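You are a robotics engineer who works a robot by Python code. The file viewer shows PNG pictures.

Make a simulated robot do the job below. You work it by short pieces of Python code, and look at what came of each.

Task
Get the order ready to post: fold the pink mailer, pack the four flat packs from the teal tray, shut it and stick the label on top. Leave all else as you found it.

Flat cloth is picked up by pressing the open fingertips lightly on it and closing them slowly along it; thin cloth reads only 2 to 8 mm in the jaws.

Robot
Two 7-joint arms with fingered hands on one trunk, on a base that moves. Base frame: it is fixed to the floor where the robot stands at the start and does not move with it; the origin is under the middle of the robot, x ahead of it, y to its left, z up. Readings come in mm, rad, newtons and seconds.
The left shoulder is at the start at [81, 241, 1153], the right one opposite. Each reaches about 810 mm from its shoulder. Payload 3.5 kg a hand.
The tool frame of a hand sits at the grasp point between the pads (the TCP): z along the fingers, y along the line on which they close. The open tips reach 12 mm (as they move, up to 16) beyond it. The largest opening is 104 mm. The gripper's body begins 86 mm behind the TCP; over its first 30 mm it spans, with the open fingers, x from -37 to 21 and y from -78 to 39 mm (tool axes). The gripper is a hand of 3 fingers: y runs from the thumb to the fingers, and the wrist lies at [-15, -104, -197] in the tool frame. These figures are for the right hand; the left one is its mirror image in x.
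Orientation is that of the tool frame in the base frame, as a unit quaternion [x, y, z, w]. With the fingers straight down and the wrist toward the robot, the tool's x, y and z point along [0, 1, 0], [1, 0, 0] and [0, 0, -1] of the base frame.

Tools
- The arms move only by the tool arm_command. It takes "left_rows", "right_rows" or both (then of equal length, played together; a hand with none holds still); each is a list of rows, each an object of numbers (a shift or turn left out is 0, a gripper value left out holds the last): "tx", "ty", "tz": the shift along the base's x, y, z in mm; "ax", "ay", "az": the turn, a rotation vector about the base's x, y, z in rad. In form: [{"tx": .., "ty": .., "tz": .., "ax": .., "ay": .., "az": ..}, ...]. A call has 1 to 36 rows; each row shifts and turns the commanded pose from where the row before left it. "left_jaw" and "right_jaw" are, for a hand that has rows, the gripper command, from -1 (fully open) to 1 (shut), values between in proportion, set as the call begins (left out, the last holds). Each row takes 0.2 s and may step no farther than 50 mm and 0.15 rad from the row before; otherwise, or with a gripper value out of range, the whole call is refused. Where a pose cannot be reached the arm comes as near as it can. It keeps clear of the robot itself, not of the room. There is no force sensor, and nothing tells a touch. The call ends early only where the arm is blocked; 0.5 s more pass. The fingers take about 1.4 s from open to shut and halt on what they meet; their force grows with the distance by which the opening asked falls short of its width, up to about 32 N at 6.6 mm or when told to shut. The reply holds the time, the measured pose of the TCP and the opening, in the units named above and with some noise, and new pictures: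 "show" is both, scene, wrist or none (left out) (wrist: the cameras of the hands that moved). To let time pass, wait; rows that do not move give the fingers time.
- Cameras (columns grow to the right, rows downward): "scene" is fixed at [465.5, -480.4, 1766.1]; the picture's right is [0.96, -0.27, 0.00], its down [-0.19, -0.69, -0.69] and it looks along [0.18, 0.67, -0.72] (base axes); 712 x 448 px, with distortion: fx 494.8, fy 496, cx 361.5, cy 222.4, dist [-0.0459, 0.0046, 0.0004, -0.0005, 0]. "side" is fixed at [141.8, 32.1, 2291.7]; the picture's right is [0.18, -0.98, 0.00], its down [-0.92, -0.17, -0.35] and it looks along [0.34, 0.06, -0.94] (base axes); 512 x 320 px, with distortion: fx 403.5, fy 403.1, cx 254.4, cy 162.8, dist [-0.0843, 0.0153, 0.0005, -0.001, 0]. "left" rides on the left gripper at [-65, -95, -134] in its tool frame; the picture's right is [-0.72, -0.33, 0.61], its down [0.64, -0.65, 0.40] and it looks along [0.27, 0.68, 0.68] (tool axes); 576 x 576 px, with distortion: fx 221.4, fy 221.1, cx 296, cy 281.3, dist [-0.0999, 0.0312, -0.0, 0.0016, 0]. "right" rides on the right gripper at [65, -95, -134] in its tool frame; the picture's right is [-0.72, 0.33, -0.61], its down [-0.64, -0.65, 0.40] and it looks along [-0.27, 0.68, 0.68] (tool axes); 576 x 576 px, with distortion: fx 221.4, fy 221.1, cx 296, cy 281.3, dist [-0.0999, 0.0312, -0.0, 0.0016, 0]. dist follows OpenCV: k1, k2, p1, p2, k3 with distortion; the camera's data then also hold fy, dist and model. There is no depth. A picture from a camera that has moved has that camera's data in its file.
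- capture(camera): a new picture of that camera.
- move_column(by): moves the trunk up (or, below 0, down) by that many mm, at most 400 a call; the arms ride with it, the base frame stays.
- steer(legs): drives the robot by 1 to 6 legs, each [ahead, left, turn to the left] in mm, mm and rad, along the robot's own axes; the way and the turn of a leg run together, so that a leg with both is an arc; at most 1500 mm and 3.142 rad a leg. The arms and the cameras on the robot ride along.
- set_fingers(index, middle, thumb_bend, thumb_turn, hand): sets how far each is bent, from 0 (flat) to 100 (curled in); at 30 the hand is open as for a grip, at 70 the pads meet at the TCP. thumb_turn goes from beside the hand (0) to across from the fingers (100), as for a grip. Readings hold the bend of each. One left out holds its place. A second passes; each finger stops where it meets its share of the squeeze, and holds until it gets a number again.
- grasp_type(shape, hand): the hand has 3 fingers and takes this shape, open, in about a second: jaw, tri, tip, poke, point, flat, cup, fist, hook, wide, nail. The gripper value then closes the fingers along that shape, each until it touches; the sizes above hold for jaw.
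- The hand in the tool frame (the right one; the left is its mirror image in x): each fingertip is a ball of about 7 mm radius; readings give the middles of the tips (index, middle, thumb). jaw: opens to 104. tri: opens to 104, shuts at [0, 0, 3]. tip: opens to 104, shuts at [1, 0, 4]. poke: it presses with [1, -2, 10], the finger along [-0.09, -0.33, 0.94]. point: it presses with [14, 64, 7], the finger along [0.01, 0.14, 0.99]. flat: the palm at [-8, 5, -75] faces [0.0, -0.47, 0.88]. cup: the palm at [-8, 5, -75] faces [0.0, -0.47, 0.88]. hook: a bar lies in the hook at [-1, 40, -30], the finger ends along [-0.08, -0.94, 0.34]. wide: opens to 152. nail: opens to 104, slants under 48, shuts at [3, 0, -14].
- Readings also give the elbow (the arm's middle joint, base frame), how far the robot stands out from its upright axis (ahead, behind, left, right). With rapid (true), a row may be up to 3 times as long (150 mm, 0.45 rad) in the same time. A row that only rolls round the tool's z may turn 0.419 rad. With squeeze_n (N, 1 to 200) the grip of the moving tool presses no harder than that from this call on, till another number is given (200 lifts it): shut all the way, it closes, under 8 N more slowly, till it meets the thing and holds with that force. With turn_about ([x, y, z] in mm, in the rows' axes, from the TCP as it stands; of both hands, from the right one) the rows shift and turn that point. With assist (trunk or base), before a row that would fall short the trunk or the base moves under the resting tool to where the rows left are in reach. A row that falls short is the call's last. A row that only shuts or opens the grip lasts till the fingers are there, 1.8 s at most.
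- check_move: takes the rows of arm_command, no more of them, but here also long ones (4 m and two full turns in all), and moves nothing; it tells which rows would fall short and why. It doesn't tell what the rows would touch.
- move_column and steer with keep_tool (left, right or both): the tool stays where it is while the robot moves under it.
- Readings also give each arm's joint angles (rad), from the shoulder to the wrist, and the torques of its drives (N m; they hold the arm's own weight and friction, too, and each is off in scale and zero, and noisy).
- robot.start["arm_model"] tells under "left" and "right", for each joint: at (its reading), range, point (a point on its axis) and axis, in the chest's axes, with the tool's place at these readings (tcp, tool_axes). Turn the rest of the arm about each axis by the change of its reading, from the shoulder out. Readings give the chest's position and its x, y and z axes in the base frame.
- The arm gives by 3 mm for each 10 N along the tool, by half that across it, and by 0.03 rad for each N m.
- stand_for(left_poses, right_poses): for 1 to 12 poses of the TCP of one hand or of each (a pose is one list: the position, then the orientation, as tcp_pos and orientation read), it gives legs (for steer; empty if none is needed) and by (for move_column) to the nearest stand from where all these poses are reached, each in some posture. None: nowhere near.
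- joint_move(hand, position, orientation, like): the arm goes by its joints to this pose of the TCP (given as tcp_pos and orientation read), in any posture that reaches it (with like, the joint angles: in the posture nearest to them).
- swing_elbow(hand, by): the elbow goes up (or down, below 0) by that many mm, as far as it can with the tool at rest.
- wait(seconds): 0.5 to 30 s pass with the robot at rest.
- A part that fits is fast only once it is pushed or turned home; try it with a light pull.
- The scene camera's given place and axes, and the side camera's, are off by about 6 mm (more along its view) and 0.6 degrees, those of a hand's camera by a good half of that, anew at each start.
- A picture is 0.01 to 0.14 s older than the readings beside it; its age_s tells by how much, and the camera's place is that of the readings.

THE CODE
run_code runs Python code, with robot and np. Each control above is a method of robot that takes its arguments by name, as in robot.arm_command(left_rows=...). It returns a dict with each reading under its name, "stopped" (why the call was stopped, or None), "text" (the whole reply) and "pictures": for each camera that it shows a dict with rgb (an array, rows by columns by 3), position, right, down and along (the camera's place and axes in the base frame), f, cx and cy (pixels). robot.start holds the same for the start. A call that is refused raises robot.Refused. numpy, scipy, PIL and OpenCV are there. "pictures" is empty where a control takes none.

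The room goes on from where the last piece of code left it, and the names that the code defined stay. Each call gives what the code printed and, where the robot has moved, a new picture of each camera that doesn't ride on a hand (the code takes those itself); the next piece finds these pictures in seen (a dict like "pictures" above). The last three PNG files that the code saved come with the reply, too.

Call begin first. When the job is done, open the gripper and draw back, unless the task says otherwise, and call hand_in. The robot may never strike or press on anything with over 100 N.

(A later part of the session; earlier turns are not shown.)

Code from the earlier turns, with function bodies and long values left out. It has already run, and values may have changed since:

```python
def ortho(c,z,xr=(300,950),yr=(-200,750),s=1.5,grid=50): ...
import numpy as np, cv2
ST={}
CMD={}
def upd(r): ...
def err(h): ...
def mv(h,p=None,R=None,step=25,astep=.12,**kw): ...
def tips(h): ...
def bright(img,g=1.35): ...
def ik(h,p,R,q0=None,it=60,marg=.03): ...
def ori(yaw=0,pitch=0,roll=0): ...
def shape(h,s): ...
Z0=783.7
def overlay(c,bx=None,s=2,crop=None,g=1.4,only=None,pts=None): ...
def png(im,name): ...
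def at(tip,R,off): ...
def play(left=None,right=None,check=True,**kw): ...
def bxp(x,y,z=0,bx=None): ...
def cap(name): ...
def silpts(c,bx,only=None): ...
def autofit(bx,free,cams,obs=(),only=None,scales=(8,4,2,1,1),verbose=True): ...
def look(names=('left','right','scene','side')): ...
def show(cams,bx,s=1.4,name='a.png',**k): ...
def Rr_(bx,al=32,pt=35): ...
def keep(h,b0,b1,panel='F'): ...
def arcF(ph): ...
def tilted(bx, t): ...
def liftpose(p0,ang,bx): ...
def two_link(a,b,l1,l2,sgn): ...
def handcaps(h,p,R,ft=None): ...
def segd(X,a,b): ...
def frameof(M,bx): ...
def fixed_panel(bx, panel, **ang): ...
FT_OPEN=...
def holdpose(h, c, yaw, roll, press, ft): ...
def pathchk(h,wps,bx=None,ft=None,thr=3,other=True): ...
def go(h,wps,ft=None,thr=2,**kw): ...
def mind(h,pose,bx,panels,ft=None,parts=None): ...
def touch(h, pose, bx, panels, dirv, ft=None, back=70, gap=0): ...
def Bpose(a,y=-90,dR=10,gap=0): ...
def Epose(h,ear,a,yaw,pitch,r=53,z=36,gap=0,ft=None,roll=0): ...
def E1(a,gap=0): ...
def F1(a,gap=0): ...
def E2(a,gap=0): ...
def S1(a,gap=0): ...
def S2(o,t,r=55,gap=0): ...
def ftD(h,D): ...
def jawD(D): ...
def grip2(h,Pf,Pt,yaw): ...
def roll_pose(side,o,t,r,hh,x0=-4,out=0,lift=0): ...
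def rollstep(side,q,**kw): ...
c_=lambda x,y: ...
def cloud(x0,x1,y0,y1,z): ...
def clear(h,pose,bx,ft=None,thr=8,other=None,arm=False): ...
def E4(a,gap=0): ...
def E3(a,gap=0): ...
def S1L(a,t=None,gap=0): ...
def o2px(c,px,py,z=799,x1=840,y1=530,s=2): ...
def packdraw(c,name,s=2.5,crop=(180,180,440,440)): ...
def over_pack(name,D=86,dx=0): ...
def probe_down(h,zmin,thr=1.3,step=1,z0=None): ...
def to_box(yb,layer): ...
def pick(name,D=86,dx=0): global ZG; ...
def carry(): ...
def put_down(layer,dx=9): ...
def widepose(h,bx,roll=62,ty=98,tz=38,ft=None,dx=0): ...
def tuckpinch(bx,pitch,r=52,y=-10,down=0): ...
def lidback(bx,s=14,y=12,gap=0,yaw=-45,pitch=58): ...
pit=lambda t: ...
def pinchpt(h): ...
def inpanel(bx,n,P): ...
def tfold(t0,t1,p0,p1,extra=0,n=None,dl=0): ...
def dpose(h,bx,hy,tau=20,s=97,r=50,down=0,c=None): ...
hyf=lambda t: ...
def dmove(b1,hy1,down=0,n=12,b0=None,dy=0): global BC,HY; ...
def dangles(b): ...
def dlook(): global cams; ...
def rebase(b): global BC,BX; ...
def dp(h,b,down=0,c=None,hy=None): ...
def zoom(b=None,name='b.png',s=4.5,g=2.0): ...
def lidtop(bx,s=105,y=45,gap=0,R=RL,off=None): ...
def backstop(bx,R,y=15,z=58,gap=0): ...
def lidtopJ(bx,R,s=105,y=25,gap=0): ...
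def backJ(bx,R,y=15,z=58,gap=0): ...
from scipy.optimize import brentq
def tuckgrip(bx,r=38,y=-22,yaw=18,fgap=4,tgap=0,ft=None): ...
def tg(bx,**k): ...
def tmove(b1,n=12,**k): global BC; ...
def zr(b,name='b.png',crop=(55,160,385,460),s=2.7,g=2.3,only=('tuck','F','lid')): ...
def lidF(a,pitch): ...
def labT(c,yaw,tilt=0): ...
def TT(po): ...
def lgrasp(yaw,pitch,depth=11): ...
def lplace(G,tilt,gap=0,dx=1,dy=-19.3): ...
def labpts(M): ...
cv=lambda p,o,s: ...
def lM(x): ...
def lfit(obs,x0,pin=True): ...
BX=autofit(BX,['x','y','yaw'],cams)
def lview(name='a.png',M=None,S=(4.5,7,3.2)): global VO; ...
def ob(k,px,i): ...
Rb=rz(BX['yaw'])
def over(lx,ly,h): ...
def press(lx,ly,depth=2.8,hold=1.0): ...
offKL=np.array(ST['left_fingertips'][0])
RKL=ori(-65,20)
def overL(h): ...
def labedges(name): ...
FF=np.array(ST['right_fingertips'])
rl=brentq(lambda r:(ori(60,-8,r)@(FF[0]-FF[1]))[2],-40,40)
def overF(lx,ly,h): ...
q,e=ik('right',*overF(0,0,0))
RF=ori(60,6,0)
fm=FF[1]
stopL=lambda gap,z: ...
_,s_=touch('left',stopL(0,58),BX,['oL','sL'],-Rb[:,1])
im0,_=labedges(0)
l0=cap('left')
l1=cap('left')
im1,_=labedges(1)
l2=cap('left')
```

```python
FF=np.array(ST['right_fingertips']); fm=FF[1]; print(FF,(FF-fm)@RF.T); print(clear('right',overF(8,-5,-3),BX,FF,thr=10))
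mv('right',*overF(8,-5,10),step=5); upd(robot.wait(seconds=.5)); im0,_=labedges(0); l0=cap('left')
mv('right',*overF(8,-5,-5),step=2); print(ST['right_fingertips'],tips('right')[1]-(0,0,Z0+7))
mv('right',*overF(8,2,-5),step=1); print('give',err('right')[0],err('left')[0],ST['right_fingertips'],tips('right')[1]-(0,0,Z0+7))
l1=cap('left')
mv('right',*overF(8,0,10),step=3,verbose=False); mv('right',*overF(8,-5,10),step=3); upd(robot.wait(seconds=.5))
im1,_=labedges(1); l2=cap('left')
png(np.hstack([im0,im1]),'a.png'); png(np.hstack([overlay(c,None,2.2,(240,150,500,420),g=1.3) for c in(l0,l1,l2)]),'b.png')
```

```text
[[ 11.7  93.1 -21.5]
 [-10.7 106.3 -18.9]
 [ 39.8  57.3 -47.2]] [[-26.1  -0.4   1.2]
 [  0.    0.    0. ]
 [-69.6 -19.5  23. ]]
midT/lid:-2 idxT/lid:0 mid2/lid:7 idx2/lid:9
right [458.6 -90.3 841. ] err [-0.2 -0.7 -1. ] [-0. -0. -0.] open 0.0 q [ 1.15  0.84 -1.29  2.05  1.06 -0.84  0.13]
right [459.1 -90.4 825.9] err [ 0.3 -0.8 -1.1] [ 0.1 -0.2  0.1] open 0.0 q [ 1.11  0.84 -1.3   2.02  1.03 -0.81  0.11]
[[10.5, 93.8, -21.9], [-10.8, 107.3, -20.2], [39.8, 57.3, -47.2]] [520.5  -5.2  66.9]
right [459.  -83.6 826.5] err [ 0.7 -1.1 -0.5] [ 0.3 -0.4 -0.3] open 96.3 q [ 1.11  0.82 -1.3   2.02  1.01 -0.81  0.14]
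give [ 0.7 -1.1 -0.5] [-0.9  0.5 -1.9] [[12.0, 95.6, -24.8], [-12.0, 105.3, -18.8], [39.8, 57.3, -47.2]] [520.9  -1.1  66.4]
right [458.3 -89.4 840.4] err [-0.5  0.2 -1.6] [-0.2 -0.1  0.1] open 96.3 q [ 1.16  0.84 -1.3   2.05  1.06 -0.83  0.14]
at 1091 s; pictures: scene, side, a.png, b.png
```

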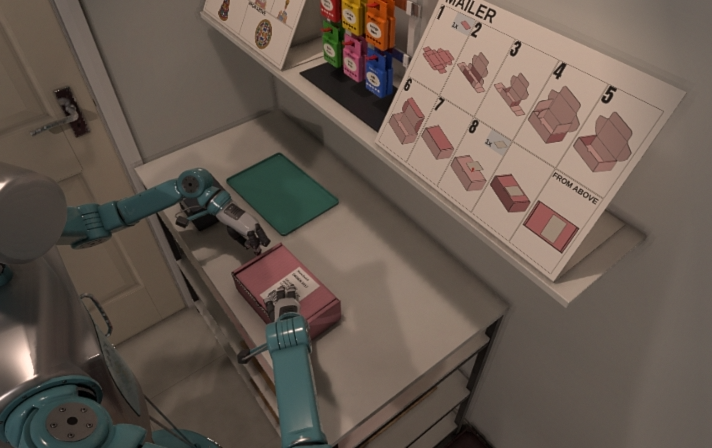

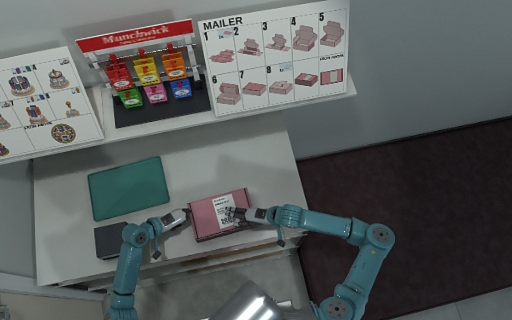

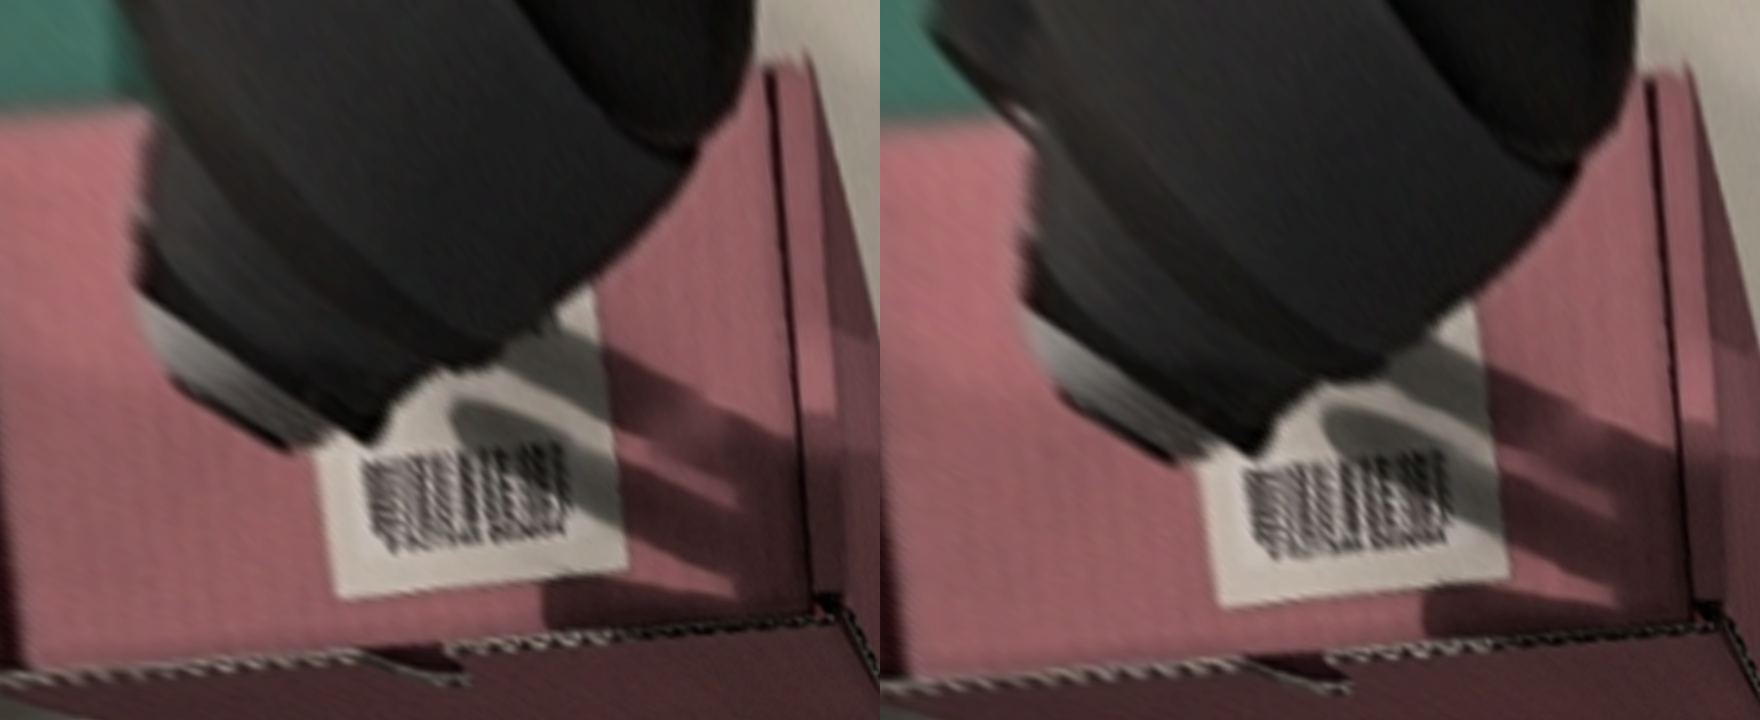

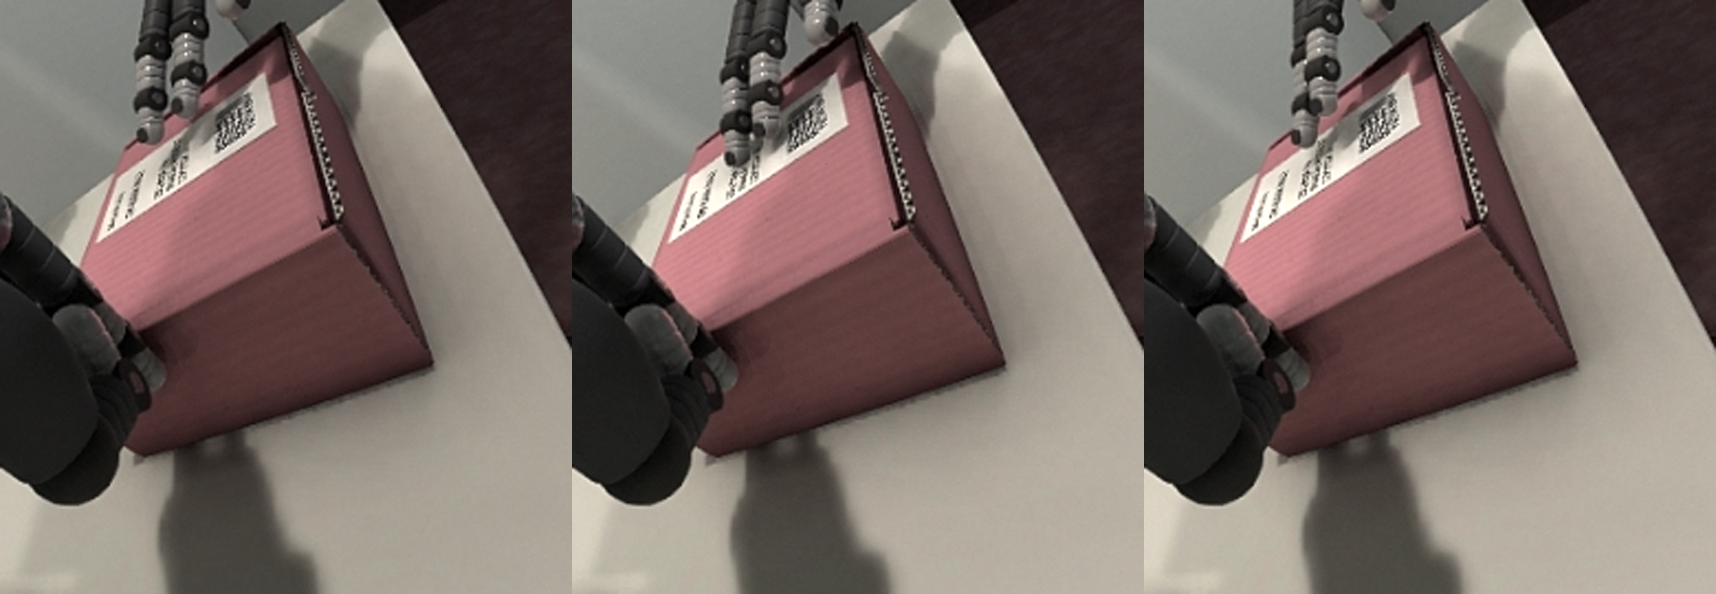

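```python
mv('right',CMD['right'][0]+(0,-30,70),None,step=15)
mv('left',CMD['left'][0]+(0,20,15),None,step=8); mv('left',CMD['left'][0]+(0,20,90),None,step=20)
shape('right','jaw'); shape('left','jaw')
play(left=[CMD['left']],right=[CMD['right']],left_jaw=-1.,right_jaw=-1.,squeeze_n=200)
go('right',[((470,-230,990),ori(60,5))],ft=FT_OPEN['right'])
go('left',[((490,250,1010),ori(-60,10))],ft=FT_OPEN['left'])
upd(robot.wait(seconds=20))
cams=look(); b=autofit(BX,['x','y','yaw'],cams)
png(np.hstack([overlay(cams[0],None,3,(230,120,490,380),g=1.5),overlay(cams[1],None,3,(100,120,360,380),g=1.6)]),'a.png')
s0=robot.start['pictures']['scene']['rgb'] if 'pictures' in robot.start else None
png(np.hstack([cv2.resize(np.ascontiguousarray(bright(x,1.35)[0:400,120:700]),None,fx=1.6,fy=1.6,interpolation=cv2.INTER_CUBIC) for x in([s0] if s0 is not None else [])+[cams[2]['rgb']]]),'b.png')
png(ortho(cams[3],Z0+71,(400,620),(-130,160),s=3.5,grid=0),'c.png'); print(ST['left_opening'], ST['right_opening'])
```

```text
right [ 459.2 -120.8  911.3] err [ 0.4 -1.3 -0.7] [-0.1 -0.1  0.1] open 96.3 q [ 1.27  0.96 -1.21  2.13  1.27 -0.93  0.08]
left [513.5 163.7 858.7] err [-1.4  0.4 -1.4] [-0.3 -0.1  0.2] open 0.0 q [ 0.57  0.63 -0.32  1.78  1.4  -1.15 -0.74]
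left [513.2 183.5 949.2] err [-1.7  0.3 -0.9] [-0.2 -0.2  0.2] open 0.0 q [ 0.72  0.71 -0.27  1.87  1.49 -1.29 -0.57]
left [513.5 183.5 948.9] err [-1.4  0.3 -1.2] [-0.3 -0.1  0.2] open 96.8 q [ 0.72  0.71 -0.27  1.87  1.49 -1.29 -0.57]
right [ 459.4 -120.8  911.1] err [ 0.7 -1.2 -0.9] [-0.2 -0.1  0.1] open 102.5 q [ 1.27  0.96 -1.21  2.13  1.27 -0.93  0.08]
right [ 468.9 -231.5  989. ] err [-1.1 -1.5 -1. ] [ 0.1 -0.2 -0. ] open 102.5 q [ 1.39  1.22 -1.07  2.03  1.74 -1.06 -0.3 ]
left [ 485.1  251.8 1009.2] err [-4.9  1.8 -0.8] [-0.1 -0.4  0.2] open 96.8 q [ 0.85  0.89 -0.22  1.94  1.55 -1.49 -0.38]
x=510.2(0.2) y=18.6(0.4) yaw=4.3(0.2) | n 1869 inl 0.95
96.8 102.5
at 1123 s; pictures: scene, side, a.png, b.png, c.png
```

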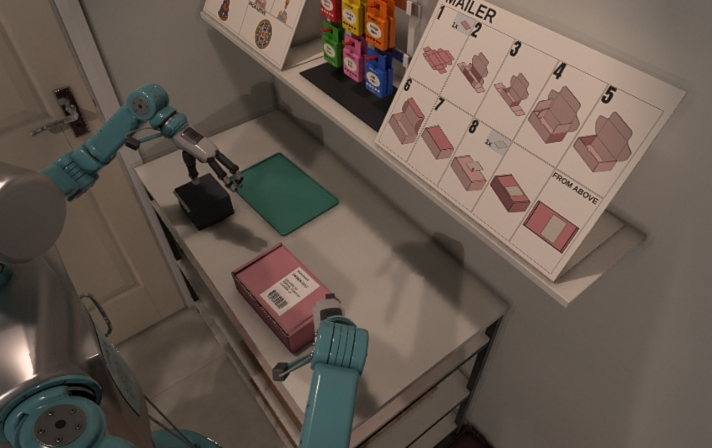

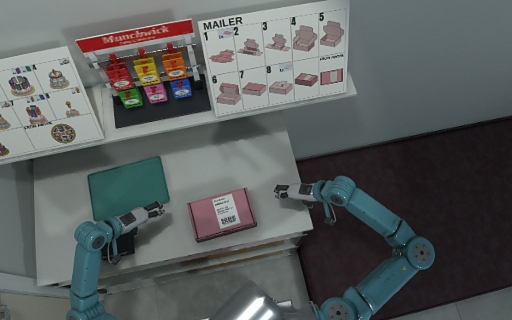

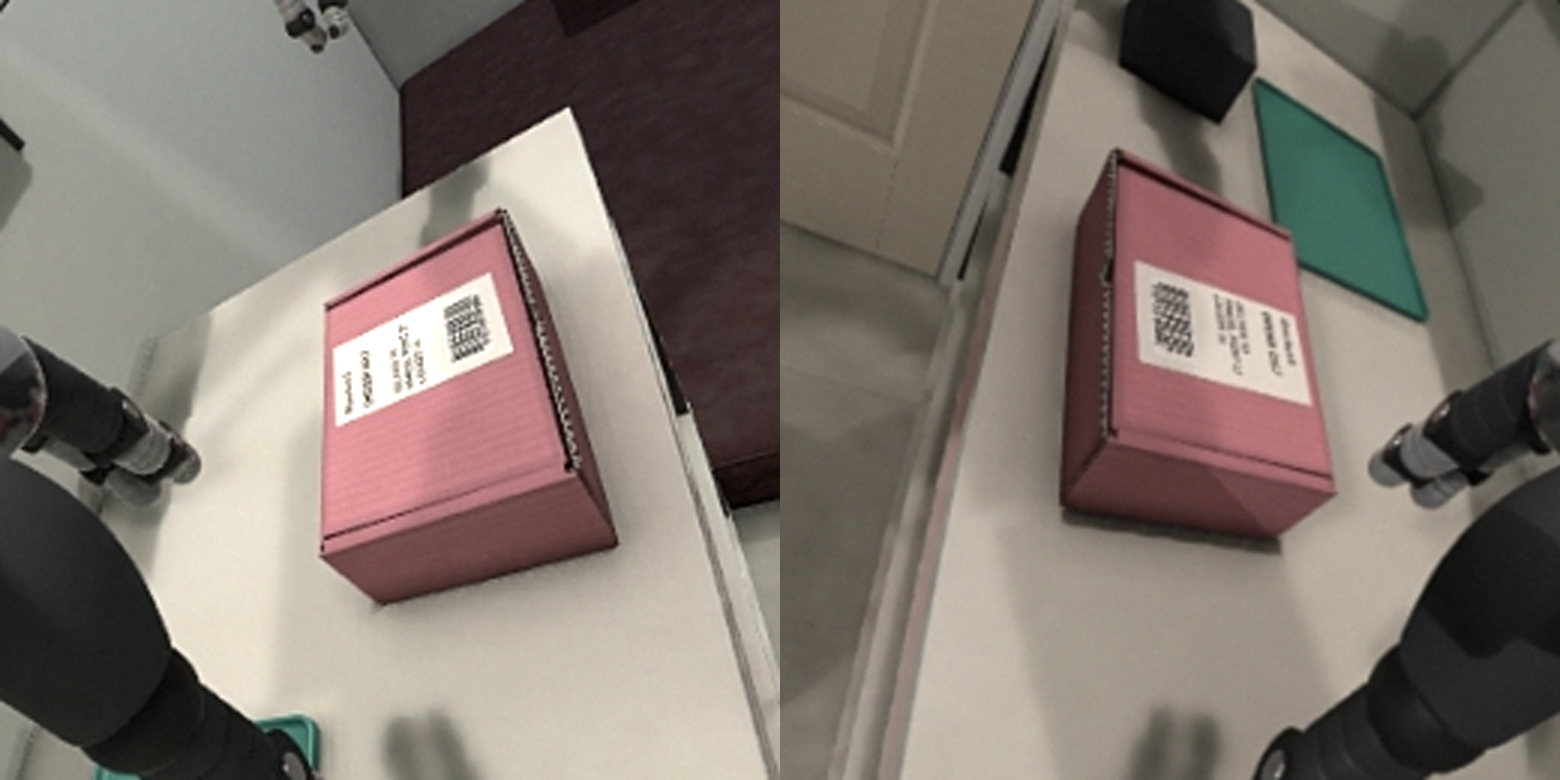

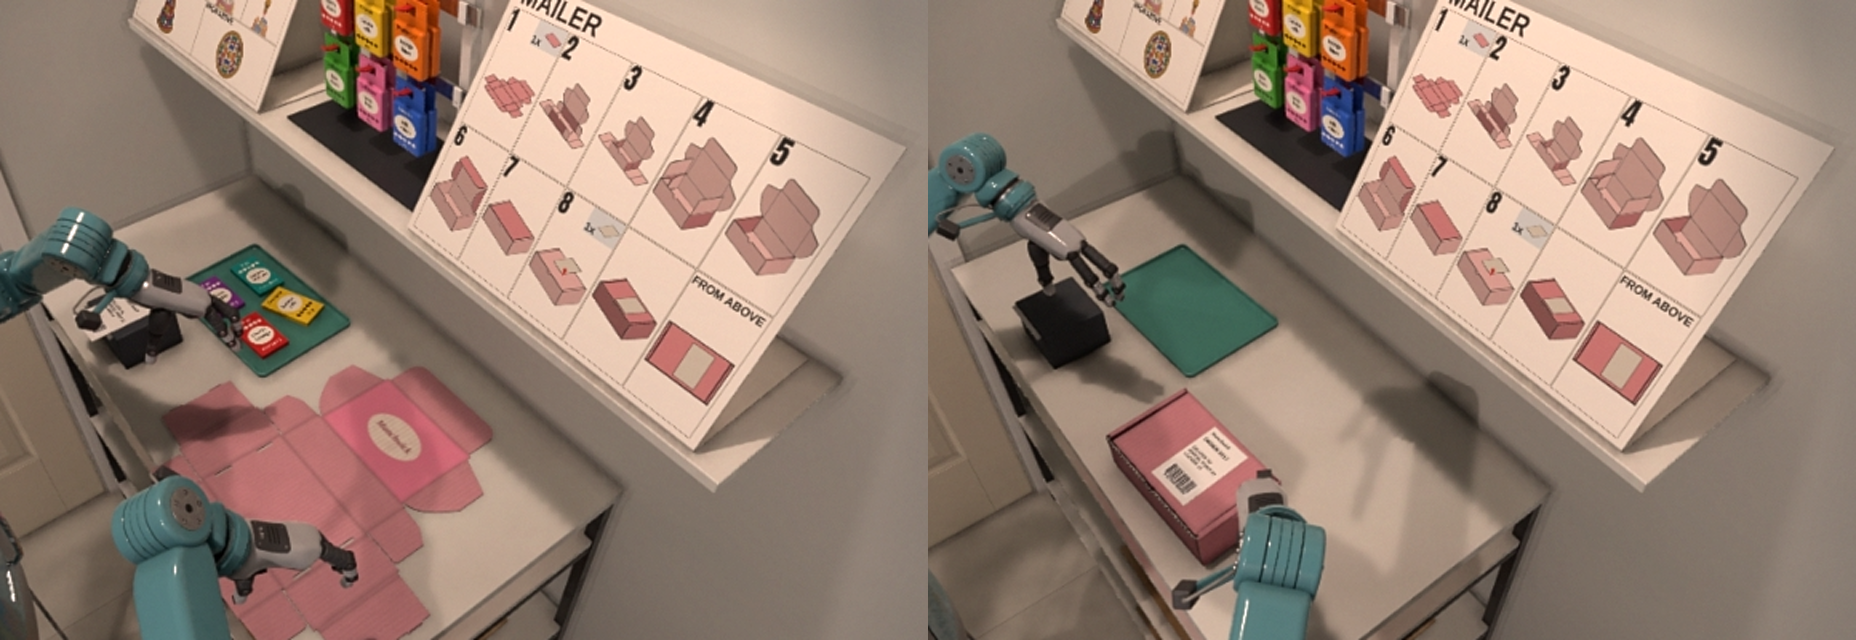

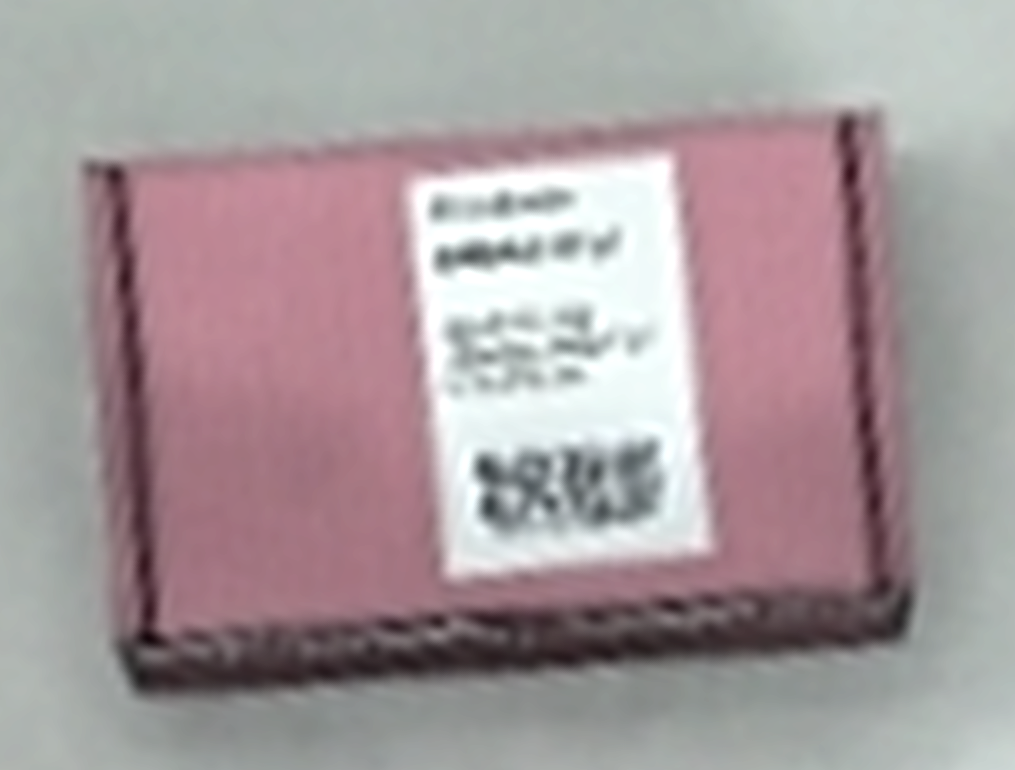

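Request:
hand_in()

```text
Handed in.
```

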